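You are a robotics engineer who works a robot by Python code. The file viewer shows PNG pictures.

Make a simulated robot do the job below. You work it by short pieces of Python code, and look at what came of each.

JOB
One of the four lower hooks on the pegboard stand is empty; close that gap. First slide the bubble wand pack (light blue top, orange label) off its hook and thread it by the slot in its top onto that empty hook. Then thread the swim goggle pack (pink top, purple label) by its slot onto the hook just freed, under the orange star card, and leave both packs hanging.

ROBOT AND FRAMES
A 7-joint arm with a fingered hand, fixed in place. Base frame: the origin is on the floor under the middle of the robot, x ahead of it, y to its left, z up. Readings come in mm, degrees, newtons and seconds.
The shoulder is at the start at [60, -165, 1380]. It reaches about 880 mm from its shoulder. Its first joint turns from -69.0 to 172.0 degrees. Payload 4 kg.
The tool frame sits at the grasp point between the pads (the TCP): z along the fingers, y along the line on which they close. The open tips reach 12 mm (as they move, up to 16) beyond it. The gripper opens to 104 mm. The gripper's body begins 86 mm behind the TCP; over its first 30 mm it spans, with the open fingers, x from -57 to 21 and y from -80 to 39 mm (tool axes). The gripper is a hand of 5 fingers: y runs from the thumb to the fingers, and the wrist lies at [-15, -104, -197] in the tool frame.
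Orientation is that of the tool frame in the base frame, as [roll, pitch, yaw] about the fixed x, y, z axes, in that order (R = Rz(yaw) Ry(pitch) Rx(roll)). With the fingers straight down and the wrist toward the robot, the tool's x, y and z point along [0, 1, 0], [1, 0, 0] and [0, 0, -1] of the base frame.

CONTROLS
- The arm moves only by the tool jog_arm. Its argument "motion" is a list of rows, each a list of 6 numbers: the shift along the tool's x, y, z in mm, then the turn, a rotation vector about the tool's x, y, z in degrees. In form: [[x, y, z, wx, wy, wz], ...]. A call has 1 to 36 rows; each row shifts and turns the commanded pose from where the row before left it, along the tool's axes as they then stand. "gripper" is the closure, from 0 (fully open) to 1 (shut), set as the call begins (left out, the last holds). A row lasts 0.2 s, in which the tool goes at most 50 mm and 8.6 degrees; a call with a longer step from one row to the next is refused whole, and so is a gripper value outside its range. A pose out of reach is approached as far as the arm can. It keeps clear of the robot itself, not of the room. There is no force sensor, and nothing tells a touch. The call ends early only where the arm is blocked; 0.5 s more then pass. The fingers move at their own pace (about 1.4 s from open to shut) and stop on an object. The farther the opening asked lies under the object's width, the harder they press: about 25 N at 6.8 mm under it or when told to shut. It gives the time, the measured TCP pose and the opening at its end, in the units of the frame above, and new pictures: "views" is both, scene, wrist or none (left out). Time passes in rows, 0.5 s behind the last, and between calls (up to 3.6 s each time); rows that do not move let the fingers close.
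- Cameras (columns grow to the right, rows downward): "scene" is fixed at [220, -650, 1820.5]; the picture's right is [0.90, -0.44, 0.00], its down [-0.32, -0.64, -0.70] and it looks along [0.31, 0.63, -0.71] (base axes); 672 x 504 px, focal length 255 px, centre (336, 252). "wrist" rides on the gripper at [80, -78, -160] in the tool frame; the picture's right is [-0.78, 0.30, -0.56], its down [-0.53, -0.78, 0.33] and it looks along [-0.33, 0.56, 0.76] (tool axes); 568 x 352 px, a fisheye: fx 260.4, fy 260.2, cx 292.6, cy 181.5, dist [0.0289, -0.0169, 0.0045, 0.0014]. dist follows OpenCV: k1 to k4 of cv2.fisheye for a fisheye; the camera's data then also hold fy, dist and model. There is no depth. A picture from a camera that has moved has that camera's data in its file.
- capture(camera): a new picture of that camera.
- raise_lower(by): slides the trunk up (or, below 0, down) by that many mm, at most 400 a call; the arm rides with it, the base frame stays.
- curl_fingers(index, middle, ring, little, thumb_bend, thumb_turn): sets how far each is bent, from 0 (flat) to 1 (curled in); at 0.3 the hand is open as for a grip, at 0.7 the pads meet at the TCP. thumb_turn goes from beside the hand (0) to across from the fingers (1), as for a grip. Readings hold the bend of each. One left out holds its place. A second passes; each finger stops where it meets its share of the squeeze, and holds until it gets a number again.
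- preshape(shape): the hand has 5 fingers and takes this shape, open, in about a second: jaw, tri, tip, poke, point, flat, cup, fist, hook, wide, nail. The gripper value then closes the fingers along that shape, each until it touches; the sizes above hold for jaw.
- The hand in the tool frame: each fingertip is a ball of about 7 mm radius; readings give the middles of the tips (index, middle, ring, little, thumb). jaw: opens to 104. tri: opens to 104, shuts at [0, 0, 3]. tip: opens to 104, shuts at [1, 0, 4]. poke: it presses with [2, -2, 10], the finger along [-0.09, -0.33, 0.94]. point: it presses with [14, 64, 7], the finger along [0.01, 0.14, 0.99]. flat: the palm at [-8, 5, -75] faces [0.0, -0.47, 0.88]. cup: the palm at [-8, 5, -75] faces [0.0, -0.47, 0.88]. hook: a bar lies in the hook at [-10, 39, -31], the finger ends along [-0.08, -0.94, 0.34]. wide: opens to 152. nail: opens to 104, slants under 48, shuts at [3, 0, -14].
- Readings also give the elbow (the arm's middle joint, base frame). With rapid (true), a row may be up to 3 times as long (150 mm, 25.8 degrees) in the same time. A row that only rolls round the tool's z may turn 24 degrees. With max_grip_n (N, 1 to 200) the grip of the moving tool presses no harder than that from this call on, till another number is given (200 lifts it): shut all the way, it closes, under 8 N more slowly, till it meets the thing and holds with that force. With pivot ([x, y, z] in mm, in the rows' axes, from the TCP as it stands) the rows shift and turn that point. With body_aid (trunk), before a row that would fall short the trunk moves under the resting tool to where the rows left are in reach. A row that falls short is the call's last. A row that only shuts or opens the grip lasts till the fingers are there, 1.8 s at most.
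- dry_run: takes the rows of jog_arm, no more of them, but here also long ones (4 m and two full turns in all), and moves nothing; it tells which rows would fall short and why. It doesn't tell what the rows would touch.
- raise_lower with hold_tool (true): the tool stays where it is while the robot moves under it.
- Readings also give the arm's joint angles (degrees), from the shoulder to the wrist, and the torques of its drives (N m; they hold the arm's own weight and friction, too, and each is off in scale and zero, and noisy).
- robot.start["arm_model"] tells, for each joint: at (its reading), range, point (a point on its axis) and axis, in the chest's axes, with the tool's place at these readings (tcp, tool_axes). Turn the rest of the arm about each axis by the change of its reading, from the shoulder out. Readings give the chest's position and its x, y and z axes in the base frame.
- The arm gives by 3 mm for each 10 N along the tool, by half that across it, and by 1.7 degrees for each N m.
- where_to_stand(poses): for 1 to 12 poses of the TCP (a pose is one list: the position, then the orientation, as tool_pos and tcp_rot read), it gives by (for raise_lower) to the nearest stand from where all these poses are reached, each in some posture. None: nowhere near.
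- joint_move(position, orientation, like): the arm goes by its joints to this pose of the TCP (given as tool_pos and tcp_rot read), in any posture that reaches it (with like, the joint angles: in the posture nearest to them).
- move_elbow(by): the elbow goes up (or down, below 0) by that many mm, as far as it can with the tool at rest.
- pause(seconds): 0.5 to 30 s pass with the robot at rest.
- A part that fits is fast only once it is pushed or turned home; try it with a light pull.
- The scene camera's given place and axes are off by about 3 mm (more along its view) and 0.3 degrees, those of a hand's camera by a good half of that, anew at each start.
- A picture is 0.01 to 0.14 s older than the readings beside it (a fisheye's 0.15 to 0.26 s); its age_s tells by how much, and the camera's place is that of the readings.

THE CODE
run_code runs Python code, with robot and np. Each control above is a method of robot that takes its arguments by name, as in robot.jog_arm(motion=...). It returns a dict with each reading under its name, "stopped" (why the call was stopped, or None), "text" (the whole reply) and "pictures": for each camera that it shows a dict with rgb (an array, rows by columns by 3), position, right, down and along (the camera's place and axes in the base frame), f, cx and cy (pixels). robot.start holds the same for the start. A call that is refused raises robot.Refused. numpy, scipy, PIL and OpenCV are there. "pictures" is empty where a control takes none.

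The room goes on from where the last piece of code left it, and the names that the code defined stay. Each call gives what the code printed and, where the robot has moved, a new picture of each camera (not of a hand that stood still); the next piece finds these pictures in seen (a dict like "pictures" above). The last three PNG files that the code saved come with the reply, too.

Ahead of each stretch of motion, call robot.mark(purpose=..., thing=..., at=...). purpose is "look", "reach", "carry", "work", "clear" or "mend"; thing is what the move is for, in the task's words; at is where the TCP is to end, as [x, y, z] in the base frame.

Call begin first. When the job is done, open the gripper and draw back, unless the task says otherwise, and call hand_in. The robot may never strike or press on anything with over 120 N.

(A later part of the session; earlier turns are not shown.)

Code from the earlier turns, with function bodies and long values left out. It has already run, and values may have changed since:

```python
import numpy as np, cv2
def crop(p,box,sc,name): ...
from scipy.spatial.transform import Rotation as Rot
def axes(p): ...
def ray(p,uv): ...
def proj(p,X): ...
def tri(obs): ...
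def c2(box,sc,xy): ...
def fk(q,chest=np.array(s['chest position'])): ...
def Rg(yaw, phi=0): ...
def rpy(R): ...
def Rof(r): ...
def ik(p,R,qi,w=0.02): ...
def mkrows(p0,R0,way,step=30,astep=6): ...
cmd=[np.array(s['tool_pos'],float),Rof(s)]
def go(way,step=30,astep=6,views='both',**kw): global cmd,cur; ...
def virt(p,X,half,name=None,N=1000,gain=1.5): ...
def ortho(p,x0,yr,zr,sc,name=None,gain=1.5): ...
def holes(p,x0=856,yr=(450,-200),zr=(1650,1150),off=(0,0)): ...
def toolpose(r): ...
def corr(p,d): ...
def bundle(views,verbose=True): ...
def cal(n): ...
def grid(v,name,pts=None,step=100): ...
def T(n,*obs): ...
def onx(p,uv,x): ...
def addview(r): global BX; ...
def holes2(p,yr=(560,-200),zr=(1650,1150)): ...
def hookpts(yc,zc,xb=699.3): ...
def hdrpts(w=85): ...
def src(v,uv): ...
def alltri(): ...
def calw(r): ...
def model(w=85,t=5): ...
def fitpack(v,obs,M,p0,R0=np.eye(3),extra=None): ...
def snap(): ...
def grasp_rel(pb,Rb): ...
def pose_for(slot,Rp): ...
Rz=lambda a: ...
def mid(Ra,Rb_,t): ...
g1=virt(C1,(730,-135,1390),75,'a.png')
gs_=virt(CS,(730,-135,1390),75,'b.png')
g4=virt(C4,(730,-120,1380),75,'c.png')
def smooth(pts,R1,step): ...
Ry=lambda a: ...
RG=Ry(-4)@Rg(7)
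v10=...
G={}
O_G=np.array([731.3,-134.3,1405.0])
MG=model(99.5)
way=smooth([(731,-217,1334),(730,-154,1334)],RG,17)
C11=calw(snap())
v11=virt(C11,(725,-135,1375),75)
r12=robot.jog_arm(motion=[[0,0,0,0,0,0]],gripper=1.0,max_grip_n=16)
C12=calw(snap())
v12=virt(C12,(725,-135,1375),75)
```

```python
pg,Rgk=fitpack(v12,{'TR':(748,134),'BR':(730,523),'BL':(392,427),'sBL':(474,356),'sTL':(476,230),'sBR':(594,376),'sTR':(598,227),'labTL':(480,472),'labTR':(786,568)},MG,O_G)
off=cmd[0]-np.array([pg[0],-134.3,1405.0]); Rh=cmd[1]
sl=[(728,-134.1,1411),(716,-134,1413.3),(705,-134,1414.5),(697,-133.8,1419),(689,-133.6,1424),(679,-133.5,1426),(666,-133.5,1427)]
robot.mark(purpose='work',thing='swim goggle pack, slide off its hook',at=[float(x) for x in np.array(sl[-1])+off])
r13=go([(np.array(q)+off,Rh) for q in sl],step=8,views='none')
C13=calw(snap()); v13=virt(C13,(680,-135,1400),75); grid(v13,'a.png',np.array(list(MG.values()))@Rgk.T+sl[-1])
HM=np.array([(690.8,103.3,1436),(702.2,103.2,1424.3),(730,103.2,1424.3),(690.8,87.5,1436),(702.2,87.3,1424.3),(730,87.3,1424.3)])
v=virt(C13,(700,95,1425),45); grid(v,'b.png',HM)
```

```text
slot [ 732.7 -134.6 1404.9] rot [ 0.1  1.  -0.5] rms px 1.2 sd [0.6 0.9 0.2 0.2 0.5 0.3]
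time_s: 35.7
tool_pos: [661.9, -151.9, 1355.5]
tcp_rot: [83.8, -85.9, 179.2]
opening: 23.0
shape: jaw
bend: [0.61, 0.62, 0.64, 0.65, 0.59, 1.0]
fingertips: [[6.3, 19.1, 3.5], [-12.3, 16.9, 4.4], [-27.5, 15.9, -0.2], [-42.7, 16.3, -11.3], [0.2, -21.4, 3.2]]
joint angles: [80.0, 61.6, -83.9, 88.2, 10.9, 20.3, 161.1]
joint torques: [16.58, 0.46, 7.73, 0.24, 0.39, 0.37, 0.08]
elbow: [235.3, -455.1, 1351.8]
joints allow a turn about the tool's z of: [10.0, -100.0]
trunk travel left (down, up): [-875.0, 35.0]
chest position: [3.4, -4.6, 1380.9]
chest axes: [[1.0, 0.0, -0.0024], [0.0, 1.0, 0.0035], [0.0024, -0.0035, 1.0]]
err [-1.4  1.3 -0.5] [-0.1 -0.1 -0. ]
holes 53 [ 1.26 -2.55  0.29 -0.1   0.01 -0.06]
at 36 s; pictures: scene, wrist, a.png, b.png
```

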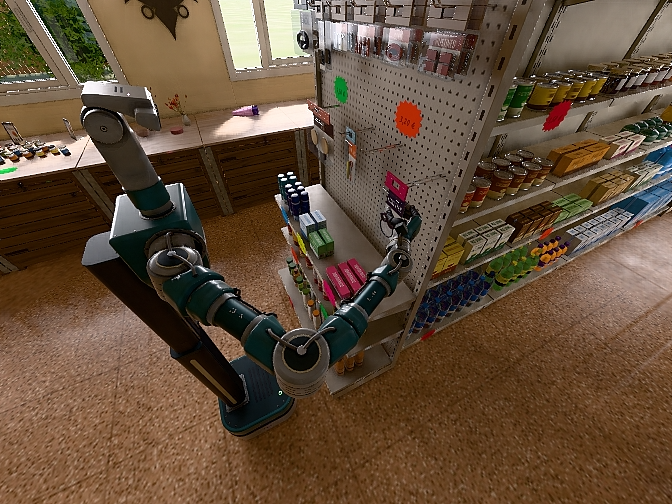

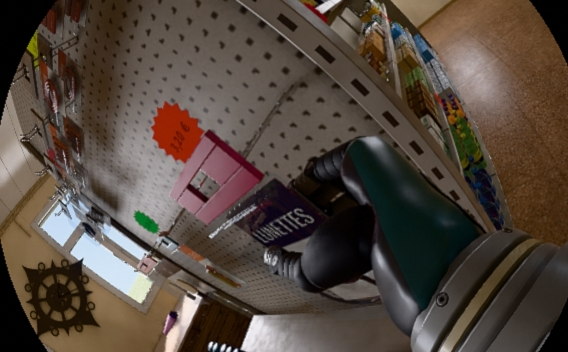

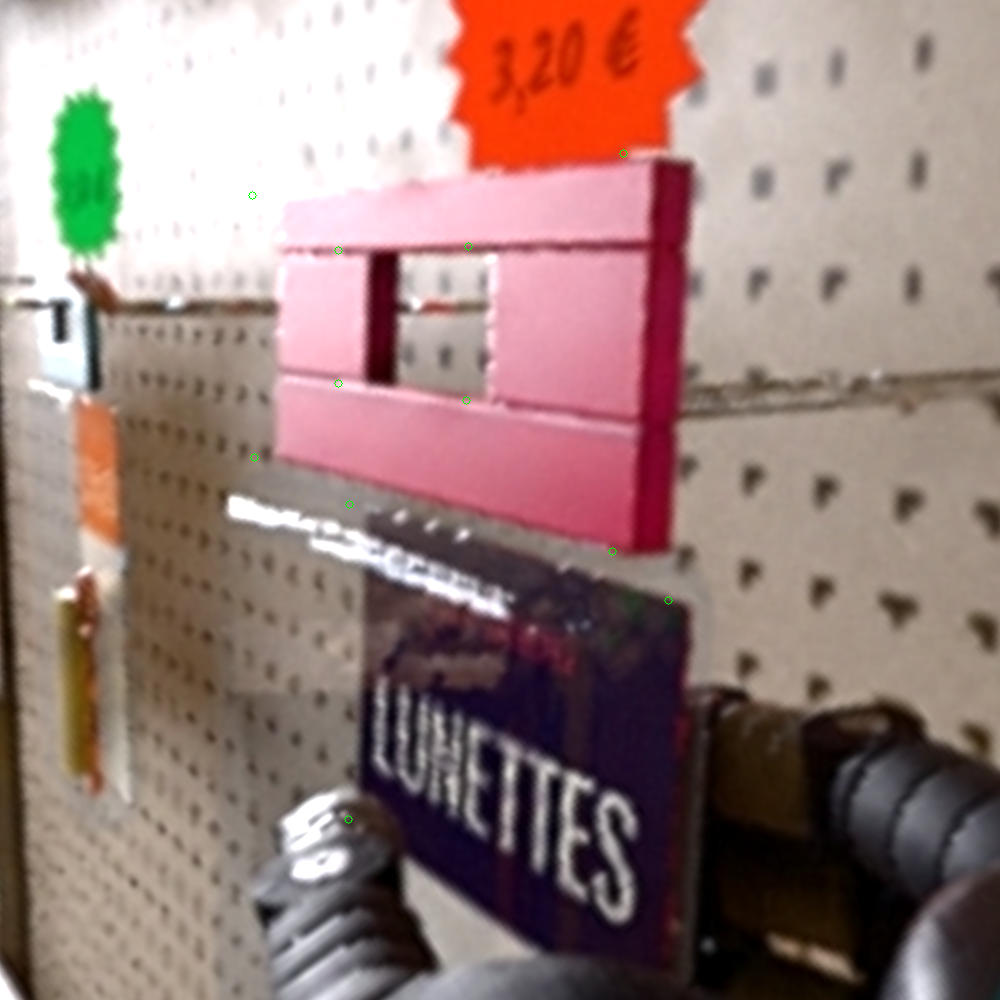

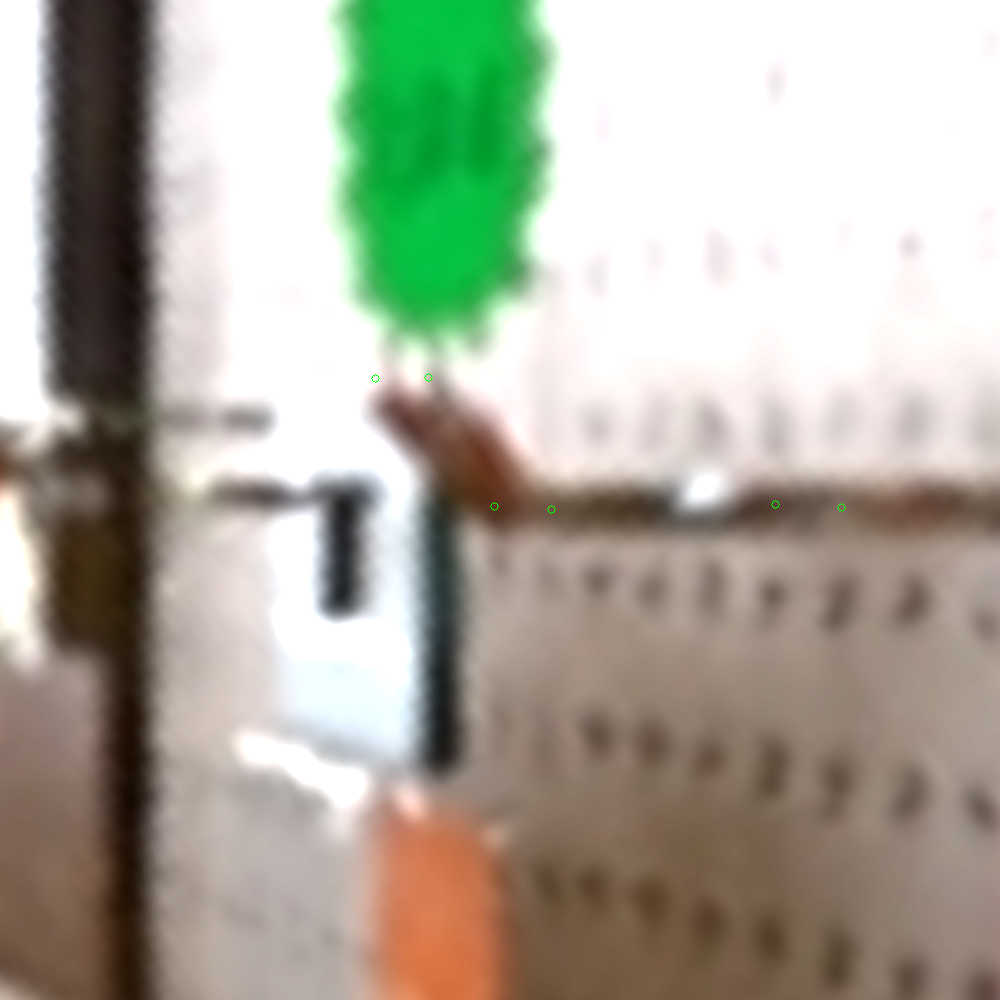

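```python
pg13,Rg13=fitpack(v13,{'TL':(284,202),'TR':(655,158),'BR':(634,554),'BL':(276,459),'sBL':(364,383),'sTL':(370,252),'sBR':(492,404),'sTR':(497,250),'labTL':(368,510),'labTR':(692,605)},MG,np.array(sl[-1]))
gs,gR=grasp_rel(pg13,Rg13)
yw=Rot.from_matrix(Rg13).as_rotvec(degrees=True)[2]
Rp=Rz(yw); pe,Re=pose_for((677,95.3,1436),Rp)
way=smooth([pose_for((658,-90,1427),Rg13)[0],pose_for((658,10,1429),Rp)[0],pose_for((664,93,1436),Rp)[0],pe],Re,26)
d=robot.dry_run(motion=mkrows(cmd[0],cmd[1],way,50,6)); print(len(way),d['text'])
if 'every row is in reach' in d['text']:
    robot.mark(purpose='carry',thing='swim goggle pack, to the freed hook',at=[float(x) for x in pe])
    r14=go(way,step=50,views='none')
    C14=calw(snap()); v14=virt(C14,(685,95,1415),65); grid(v14,'a.png',np.r_[HM,np.array(list(MG.values()))@Rp.T+(677,95.3,1436)])
```

```text
slot [ 669.9 -134.6 1426.4] rot [ 0.   2.8 -1.3] rms px 1.6 sd [0.6 0.9 0.2 0.2 0.4 0.3]
12 every row is in reach
fingertips at the last pose, as now bent (base frame): [[691.0, 79.0, 1374.0], [692.0, 79.0, 1356.0], [692.0, 75.0, 1341.0], [692.0, 63.0, 1325.0], [652.0, 83.0, 1363.0]]
time_s: 38.6
tool_pos: [671.1, 77.3, 1367.5]
tcp_rot: [83.7, -82.9, 179.1]
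opening: 22.7
shape: jaw
bend: [0.62, 0.63, 0.64, 0.66, 0.59, 1.0]
fingertips: [[5.5, 18.2, 4.2], [-12.3, 16.9, 4.4], [-28.3, 15.7, -1.4], [-42.8, 14.3, -11.6], [0.2, -21.4, 3.2]]
joint angles: [70.6, 34.9, -69.4, 92.1, 16.6, -8.2, 141.5]
joint torques: [19.54, 0.34, 7.59, 2.28, -0.33, 0.57, 0.14]
elbow: [335.0, -343.0, 1292.6]
joints allow a turn about the tool's z of: [30.0, -110.0]
trunk travel left (down, up): [-875.0, 35.0]
chest position: [4.3, -3.8, 1381.7]
chest axes: [[1.0, 0.0, -0.0033], [0.0, 1.0, 0.0021], [0.0033, -0.0021, 1.0]]
err [-2.7  0.6  2.1] [-0.  -0.3 -0.2]
holes 108 [-1.1  -0.1   0.06 -0.11  0.15  0.02]
at 39 s; pictures: scene, wrist, a.png
```

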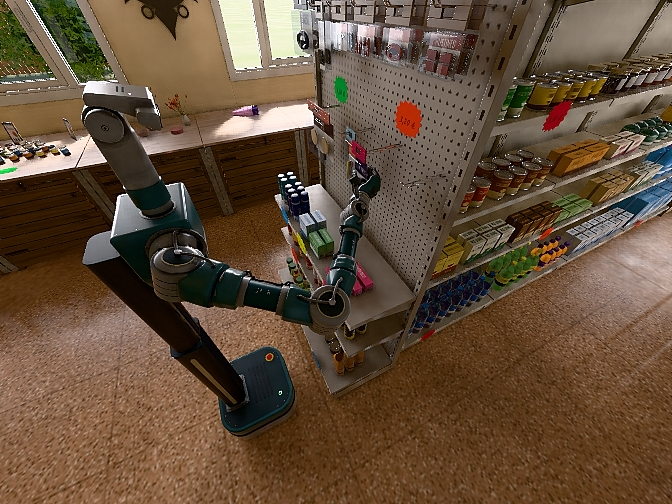

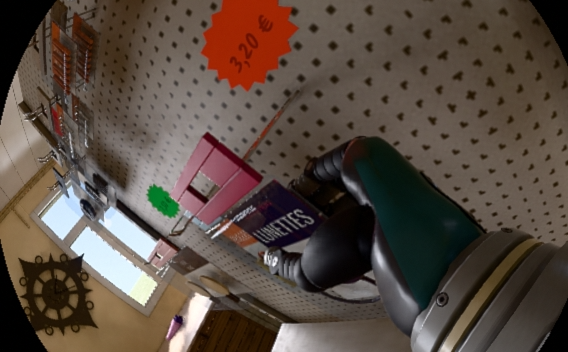

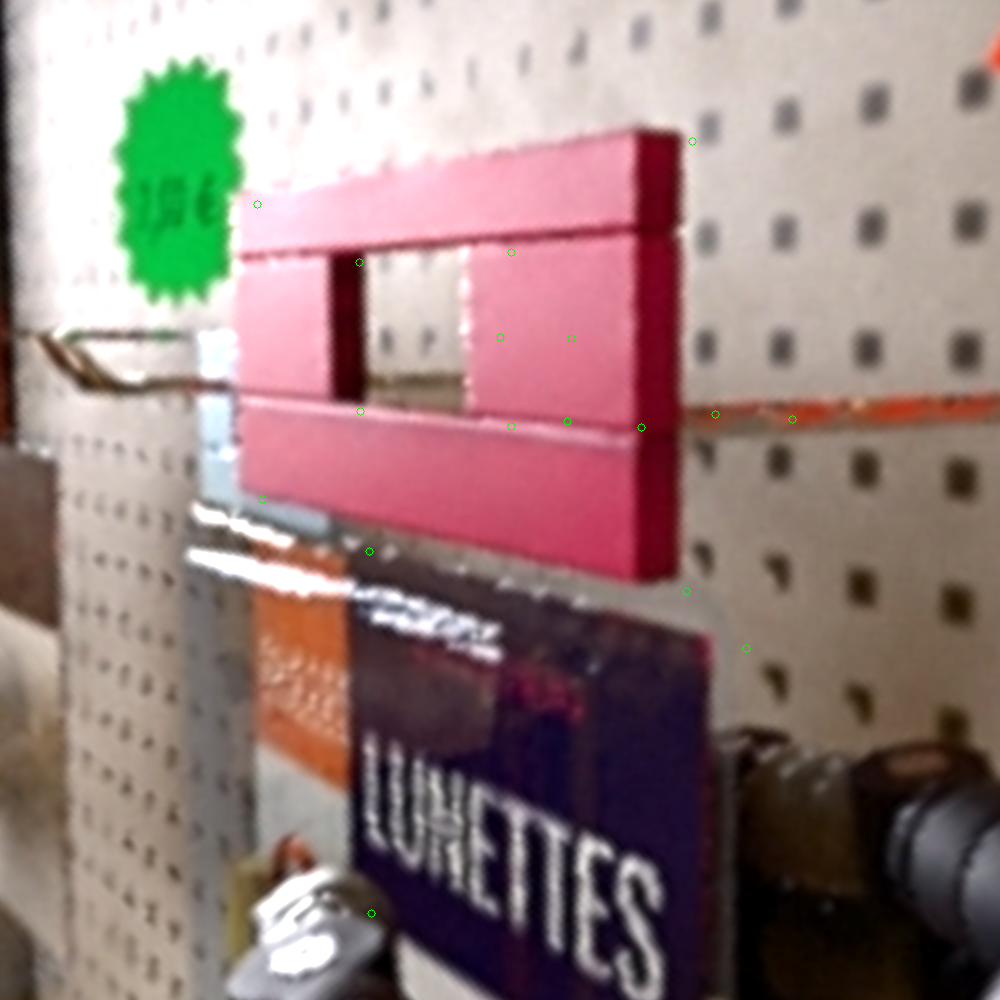

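```python
pg14,Rg14=fitpack(v14,{'TL':(238,196),'TR':(638,128),'BR':(635,582),'BL':(240,491),'sBL':(333,402),'sTL':(332,252),'sBR':(470,414),'sTR':(470,242),'labTL':(347,545),'labTR':(710,636)},MG,np.array([677,95.3,1436]))
```

```text
slot [ 673.4   97.3 1437.2] rot [-0.  -0.2 -2.7] rms px 2.0 sd [0.5 0.8 0.1 0.2 0.4 0.2]
at 39 s; pictures: none, as the robot has not moved
```

```python
off=cmd[0]-(pg14+np.array([0,-0.5,0])); Rh=cmd[1]
sl=[(688,95.3,1436),(697,95.3,1431)]
robot.mark(purpose='work',thing='swim goggle pack, thread onto the freed hook',at=[float(x) for x in np.array(sl[-1])+off])
r15=go([(np.array(q)+off,Rh) for q in sl],step=6,views='none')
C15=calw(snap()); v15=virt(C15,(700,95,1415),65); grid(v15,'a.png',np.r_[HM,np.array(list(MG.values()))@Rg14.T+sl[-1]])
```

```text
time_s: 40.2
tool_pos: [695.7, 76.0, 1360.3]
tcp_rot: [83.7, -82.9, 179.1]
opening: 22.1
shape: jaw
bend: [0.62, 0.63, 0.64, 0.65, 0.59, 1.0]
fingertips: [[5.5, 18.2, 4.2], [-11.6, 16.7, 4.5], [-26.8, 15.4, 0.4], [-42.4, 15.8, -11.7], [-1.3, -22.4, 3.5]]
joint angles: [72.4, 32.8, -71.7, 85.4, 18.0, -3.9, 140.9]
joint torques: [20.38, 0.26, 7.55, 2.17, -0.18, 0.58, 0.1]
elbow: [343.3, -330.6, 1297.6]
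joints allow a turn about the tool's z of: [30.0, -90.0]
trunk travel left (down, up): [-875.0, 35.0]
chest position: [4.3, -3.8, 1381.7]
chest axes: [[1.0, 0.0, -0.0033], [0.0, 1.0, 0.0021], [0.0033, -0.0021, 1.0]]
err [-1.8  0.8  1.2] [-0.  -0.3 -0.2]
holes 97 [ 0.63 -0.71  0.88 -0.01  0.21  0.01]
at 40 s; pictures: scene, wrist, a.png
```

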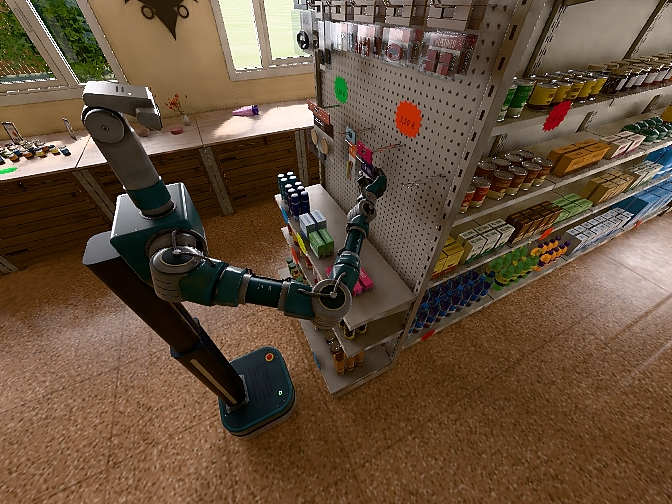

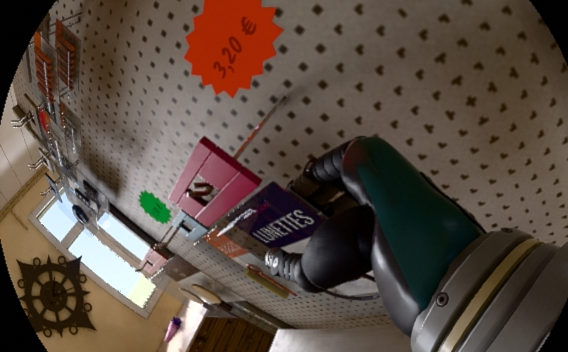

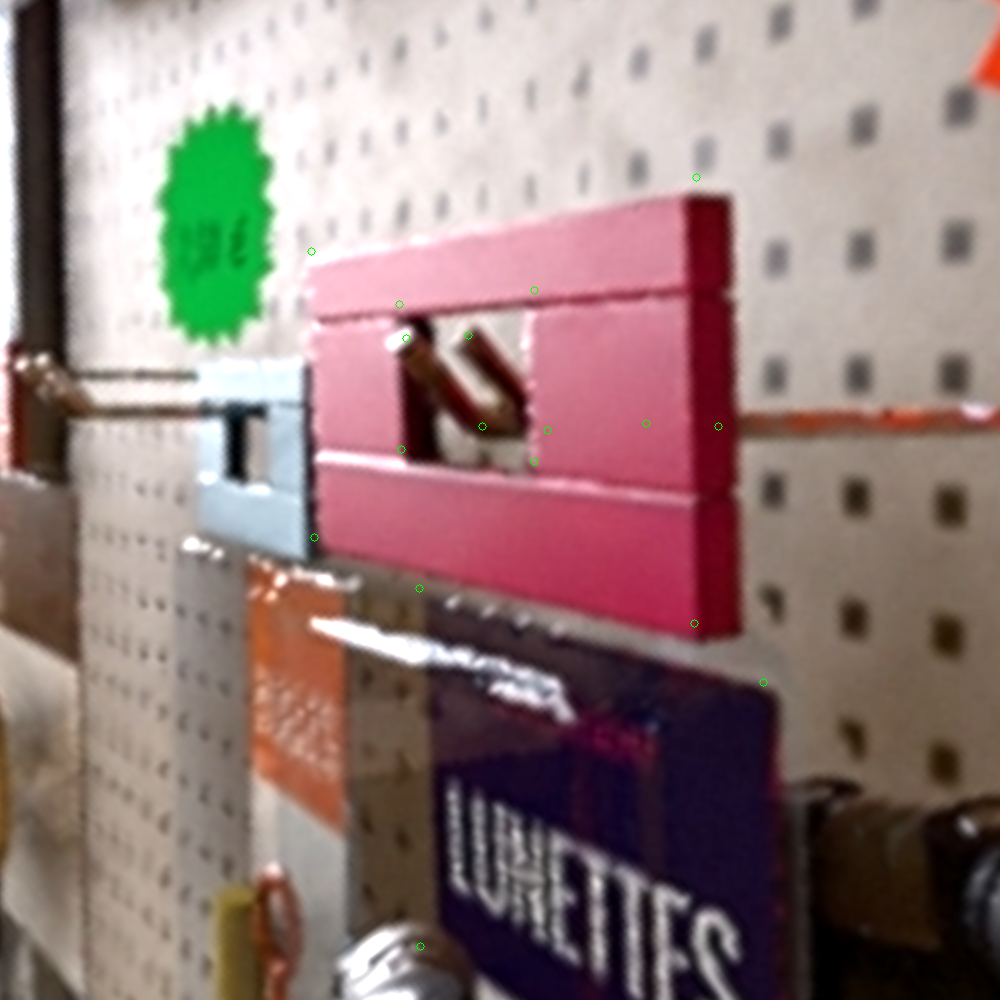

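```python
pg15,Rg15=fitpack(v15,{'TL':(309,268),'TR':(686,194),'BR':(695,643),'BL':(317,553),'sBL':(403,463),'sTL':(398,317),'sBR':(535,477),'sTR':(533,306),'labTL':(426,597),'labTR':(776,692)},MG,np.array(sl[-1]))
off=cmd[0]-np.array([pg15[0],95.3,pg15[2]])
sl=[(706,95.3,1425.5),(720,95.3,1424.3),(738,95.3,1423),(744,95.3,1417)]
robot.mark(purpose='work',thing='swim goggle pack, thread onto the freed hook',at=[float(x) for x in np.array(sl[-1])+off])
r16=go([(np.array(q)+off,Rh) for q in sl],step=9,views='none')
C16=calw(snap()); v16=virt(C16,(730,95,1405),65); grid(v16,'a.png',np.r_[HM,np.array(list(MG.values()))@Rg15.T+sl[-1]])
```

```text
slot [ 696.6   94.8 1429.1] rot [-0.4 -2.1 -3. ] rms px 2.2 sd [0.5 0.8 0.1 0.2 0.4 0.2]
time_s: 42.3
tool_pos: [744.3, 75.3, 1348.3]
tcp_rot: [83.7, -82.9, 179.1]
opening: 22.5
shape: jaw
bend: [0.62, 0.63, 0.64, 0.66, 0.59, 1.0]
fingertips: [[5.5, 18.2, 4.2], [-11.6, 16.7, 4.5], [-27.8, 16.0, 0.4], [-43.1, 15.4, -13.1], [0.6, -22.4, 3.6]]
joint angles: [76.3, 27.3, -76.9, 71.2, 20.0, 4.7, 141.3]
joint torques: [21.83, -0.18, 7.23, 1.94, -0.01, 0.57, 0.06]
elbow: [362.9, -304.4, 1313.7]
joints allow a turn about the tool's z of: [30.0, -60.0]
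trunk travel left (down, up): [-875.0, 35.0]
chest position: [4.8, -3.6, 1381.7]
chest axes: [[1.0, 0.0, -0.0037], [0.0, 1.0, 0.0019], [0.0037, -0.0019, 1.0]]
err [-0.5  0.1  1.3] [-0.  -0.3 -0.2]
holes 74 [ 1.06 -0.46 -0.2  -0.12  0.05 -0.03]
at 42 s; pictures: scene, wrist, a.png
```

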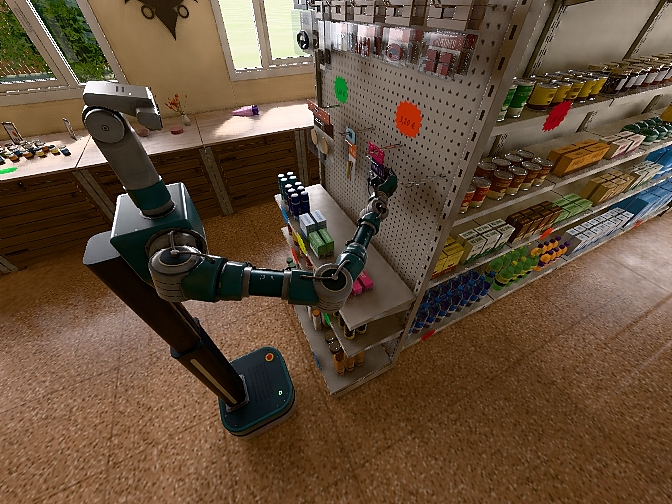

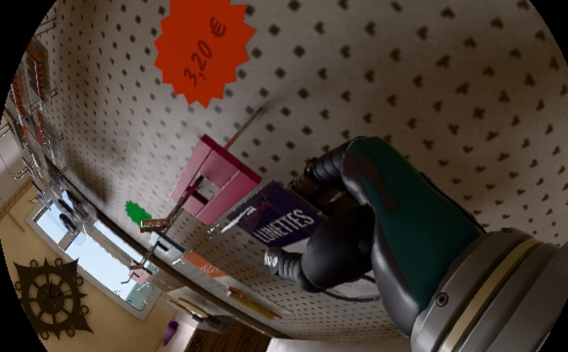

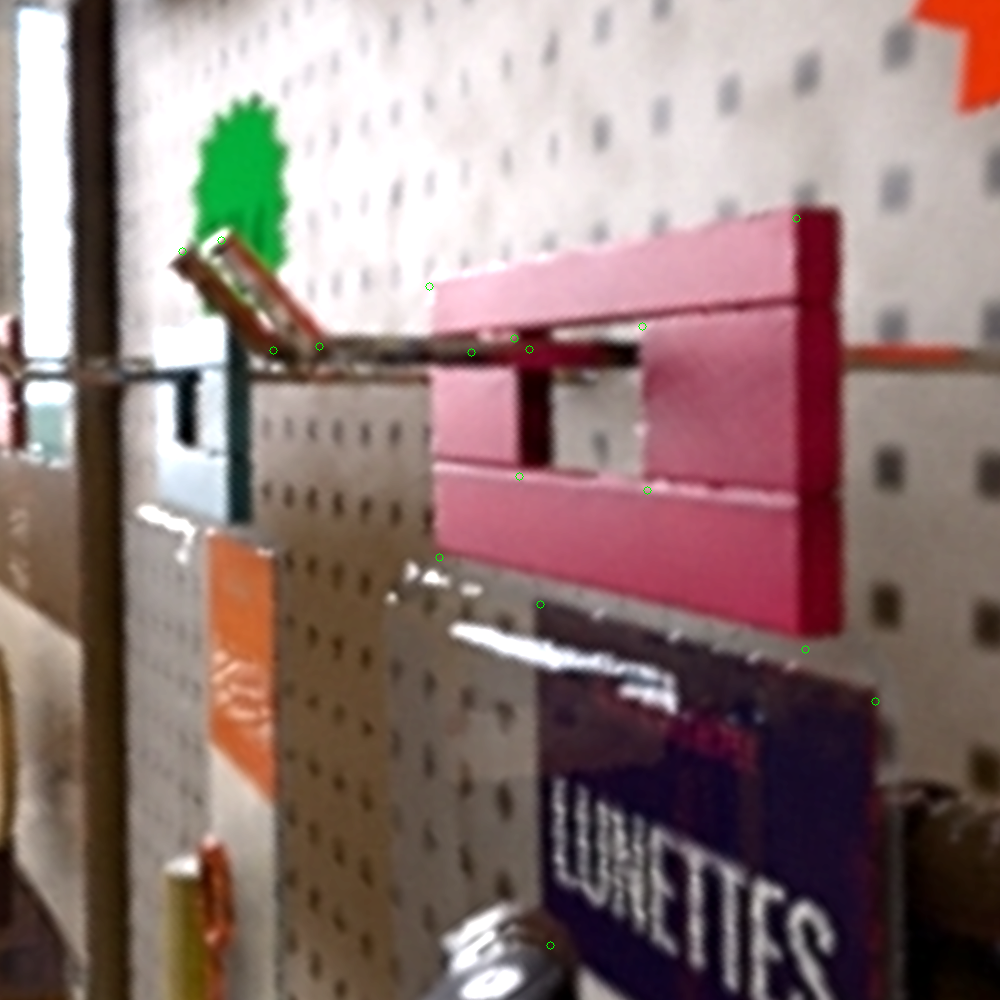

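```python
r17=go([(cmd[0]+np.array([0,0,-2.0]),cmd[1])],views='none')
robot.mark(purpose='clear',thing='swim goggle pack',at=[590,-10,1345])
r18=robot.jog_arm(motion=[[0,0,0,0,0,0]],gripper=0.3); print(r18['text'])
C18=calw(snap()); v18=virt(C18,(740,95,1375),90,'a.png')
```

```text
time_s: 42.8
tool_pos: [744.1, 76.5, 1346.2]
tcp_rot: [83.8, -82.9, 179.0]
opening: 22.5
shape: jaw
bend: [0.62, 0.63, 0.64, 0.66, 0.59, 1.0]
fingertips: [[5.5, 18.2, 4.2], [-11.6, 16.7, 4.5], [-27.8, 16.0, 0.4], [-43.1, 15.4, -13.1], [0.6, -22.4, 3.6]]
joint angles: [76.0, 27.4, -76.6, 71.2, 19.9, 4.7, 141.1]
joint torques: [21.75, -0.04, 7.17, 1.89, -0.06, 0.75, 0.06]
elbow: [364.3, -300.9, 1310.1]
joints allow a turn about the tool's z of: [30.0, -60.0]
trunk travel left (down, up): [-875.0, 35.0]
chest position: [4.7, -3.6, 1381.7]
chest axes: [[1.0, 0.0, -0.0036], [0.0, 1.0, 0.002], [0.0036, -0.002, 1.0]]
err [-0.7  1.3  1.2] [-0.1 -0.3 -0.2]
time_s: 44.4
tool_pos: [743.9, 76.5, 1345.8]
tcp_rot: [83.8, -82.9, 179.0]
opening: 74.7
shape: jaw
bend: [0.42, 0.42, 0.42, 0.42, 0.41, 0.99]
fingertips: [[6.0, 42.0, 3.8], [-10.6, 42.4, 3.9], [-27.7, 43.8, -0.1], [-41.8, 44.6, -12.8], [-0.5, -45.2, 3.3]]
joint angles: [75.9, 27.4, -76.6, 71.2, 19.9, 4.8, 141.0]
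joint torques: [21.88, -0.52, 6.65, 1.72, -0.04, 0.59, 0.07]
elbow: [364.3, -300.9, 1310.1]
joints allow a turn about the tool's z of: [30.0, -60.0]
trunk travel left (down, up): [-875.0, 35.0]
chest position: [4.5, -3.6, 1381.7]
chest axes: [[1.0, 0.0, -0.0035], [0.0, 1.0, 0.0019], [0.0035, -0.0019, 1.0]]
holes 76 [ 0.5  -1.26 -1.09 -0.11  0.04 -0.03]
at 45 s; pictures: scene, wrist, a.png
```

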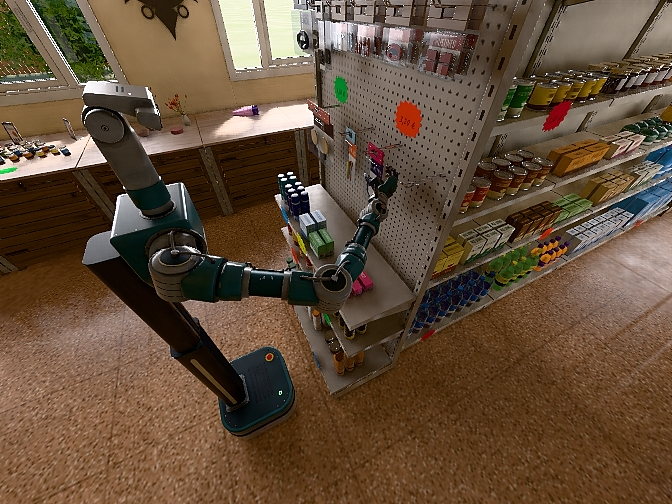

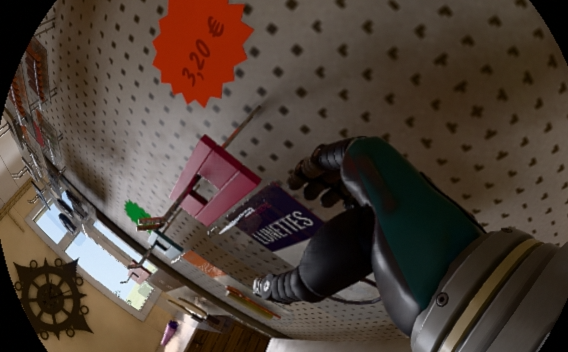

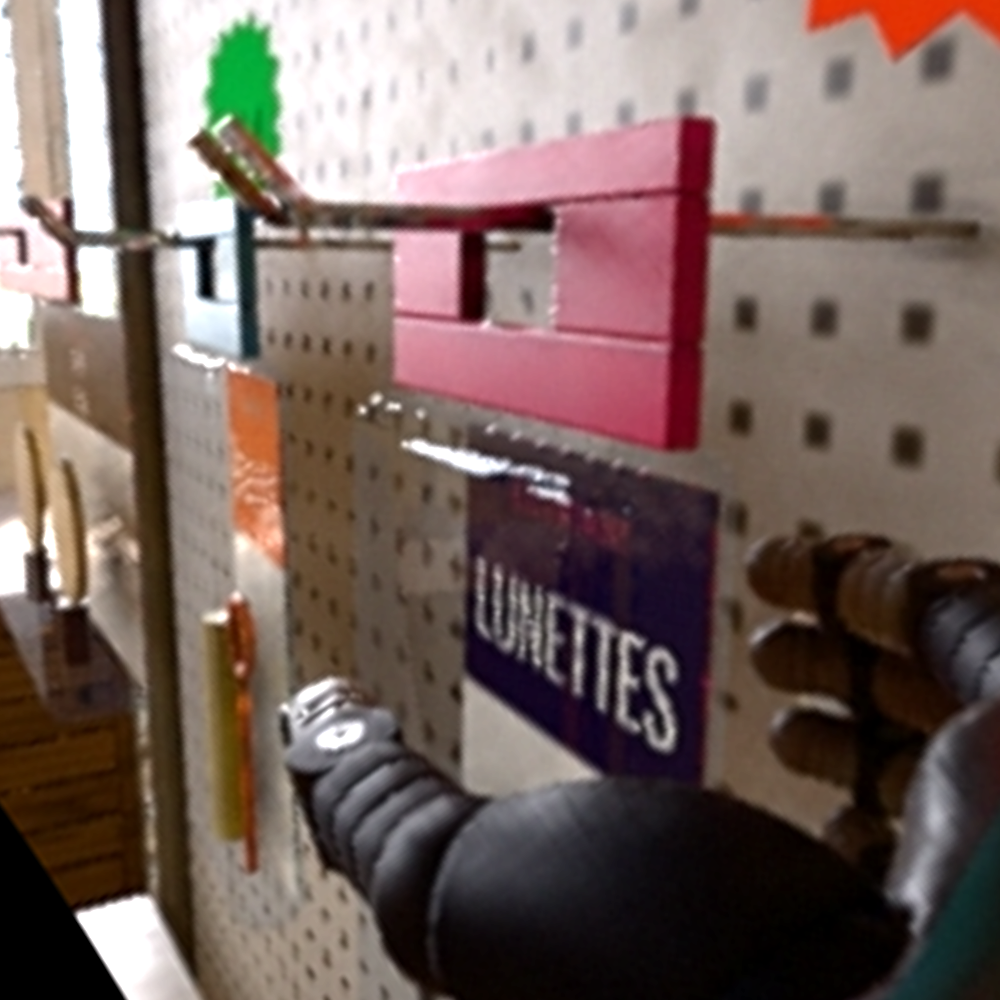

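```python
way=smooth([(744,8,1344),(680,-3,1344),(580,-5,1344)],cmd[1],24)
print(np.array([w[0] for w in way]))
d=robot.dry_run(motion=mkrows(cmd[0],cmd[1],way,50,6)); print(d['text'])
if 'every row is in reach' in d['text']:
    robot.mark(purpose='clear',thing='swim goggle pack',at=[580,-5,1344])
    r19=go(way,step=50,gripper=0.0)
    C19=calw(snap()); virt(C19,(735,180,1350),190,'a.png'); crop(r19['pictures']['scene'],(290,60,460,260),6,'b.png')
```

```text
[[ 744.7   63.7 1344.9]
 [ 744.5   48.4 1344.6]
 [ 743.3   30.1 1344.3]
 [ 733.6   12.2 1344.1]
 [ 713.8    2.8 1344. ]
 [ 691.    -0.4 1344. ]
 [ 668.    -2.4 1344. ]
 [ 645.8   -3.6 1344. ]
 [ 625.1   -4.1 1344. ]
 [ 606.7   -4.5 1344. ]
 [ 591.4   -4.8 1344. ]
 [ 580.    -5.  1344. ]]
every row is in reach
fingertips at the last pose, as now bent (base frame): [[621.0, -6.0, 1356.0], [623.0, -6.0, 1339.0], [626.0, -10.0, 1322.0], [627.0, -23.0, 1308.0], [535.0, 4.0, 1339.0]]
time_s: 47.9
tool_pos: [578.9, -6.0, 1344.1]
tcp_rot: [82.1, -83.1, -179.1]
opening: 99.0
shape: jaw
bend: [0.3, 0.3, 0.3, 0.33, 0.33, 0.98]
fingertips: [[6.2, 57.6, 2.5], [-10.9, 58.9, 3.9], [-28.5, 58.8, -0.4], [-42.1, 53.8, -16.6], [-0.1, -60.7, 0.6]]
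joint angles: [57.0, 53.5, -60.5, 113.2, 13.9, -8.3, 143.4]
joint torques: [14.81, 2.8, 6.79, 2.04, -0.19, 0.66, 0.0]
elbow: [247.1, -427.2, 1271.5]
joints allow a turn about the tool's z of: [40.0, -360.0]
trunk travel left (down, up): [-875.0, 35.0]
chest position: [3.0, -4.4, 1379.4]
chest axes: [[1.0, 0.0, -0.0021], [0.0, 1.0, 0.0029], [0.0021, -0.0029, 1.0]]
err [-1.1 -1.   0.1] [ 0.1 -0.1  0. ]
holes 40 [ 2.06 -1.44  1.13  0.07  0.18 -0.  ]
at 48 s; pictures: scene, wrist, a.png, b.png
```

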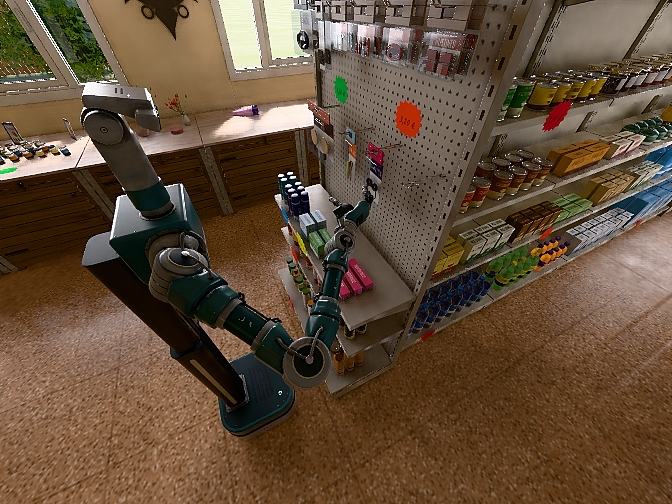

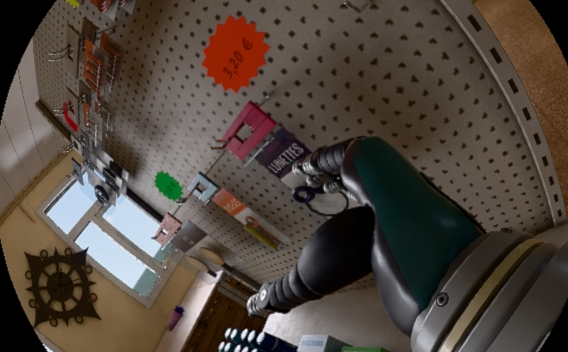

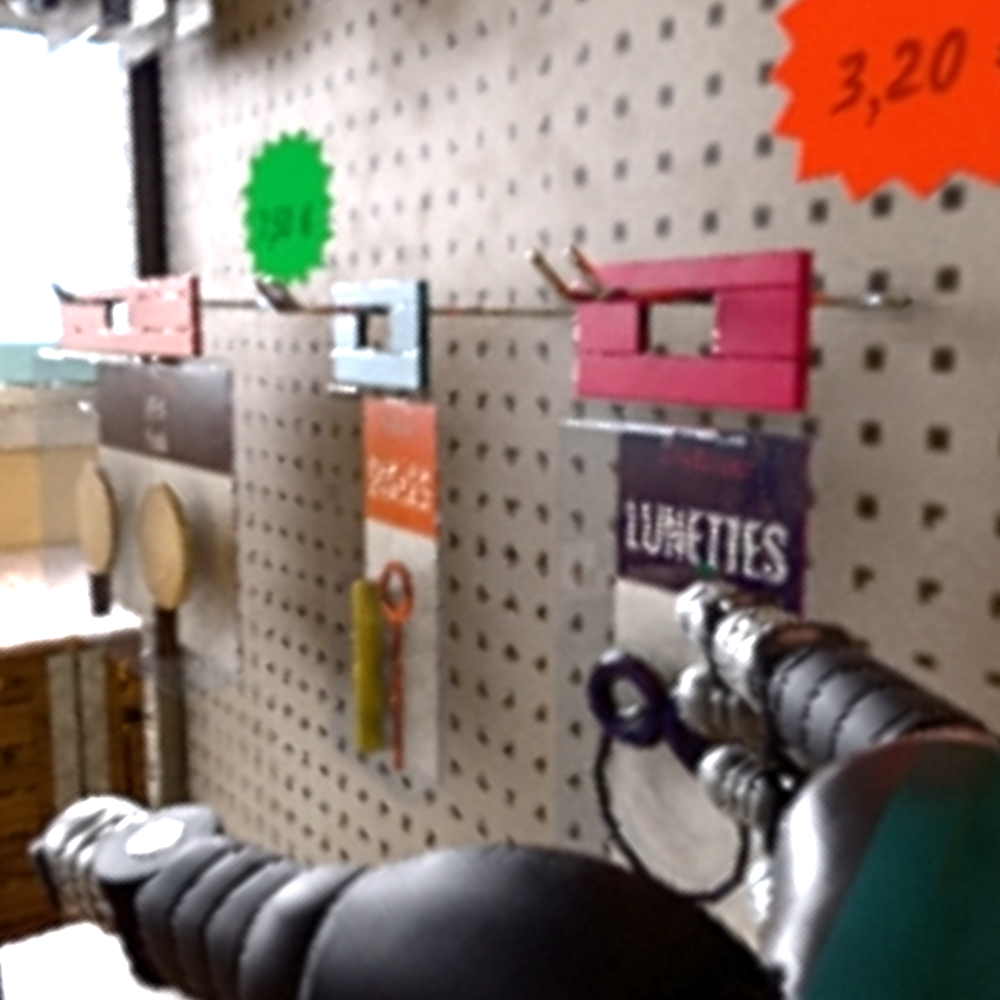

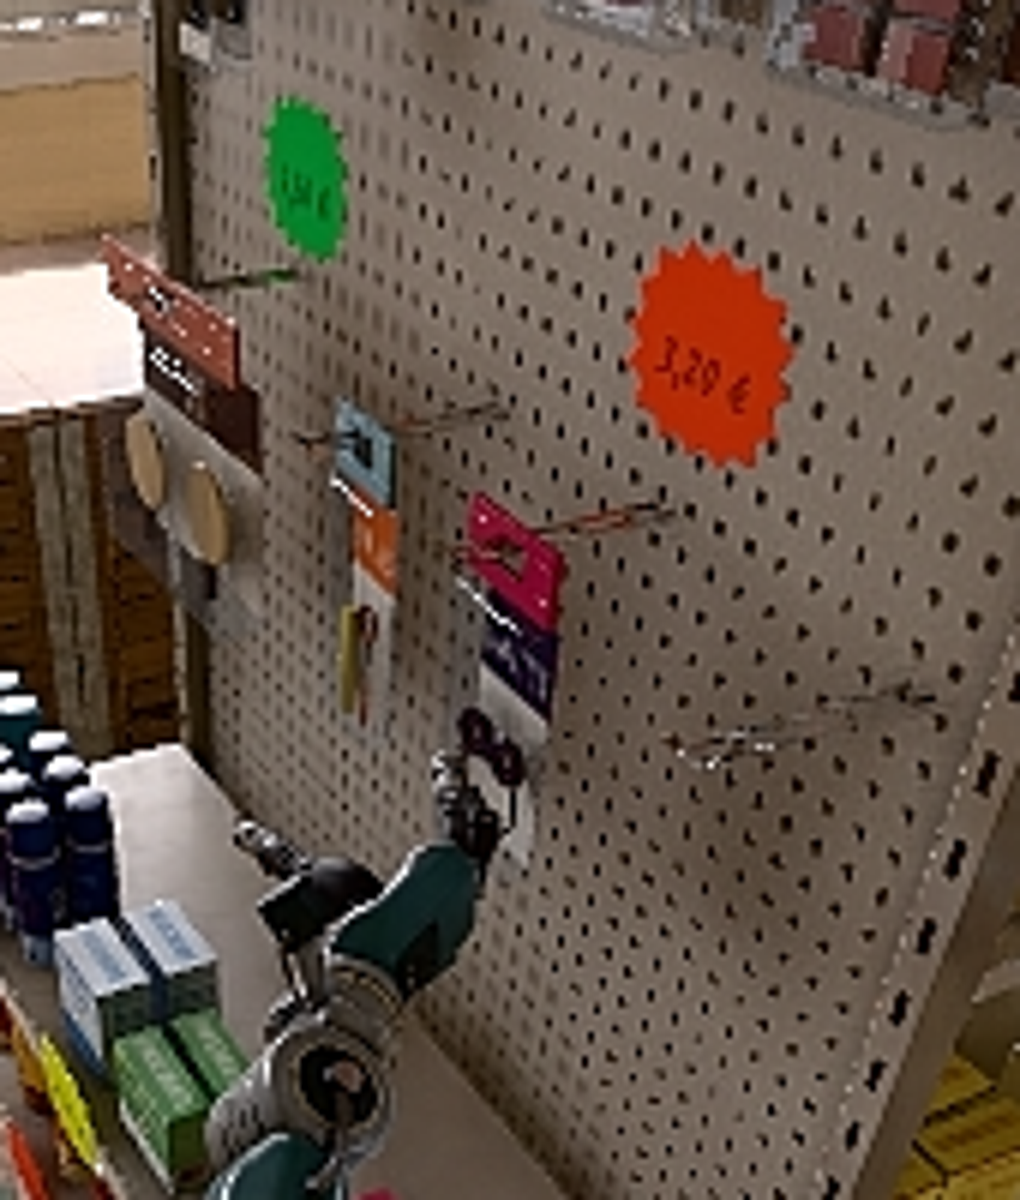

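Request:
hand_in()

```text
Handed in.
```

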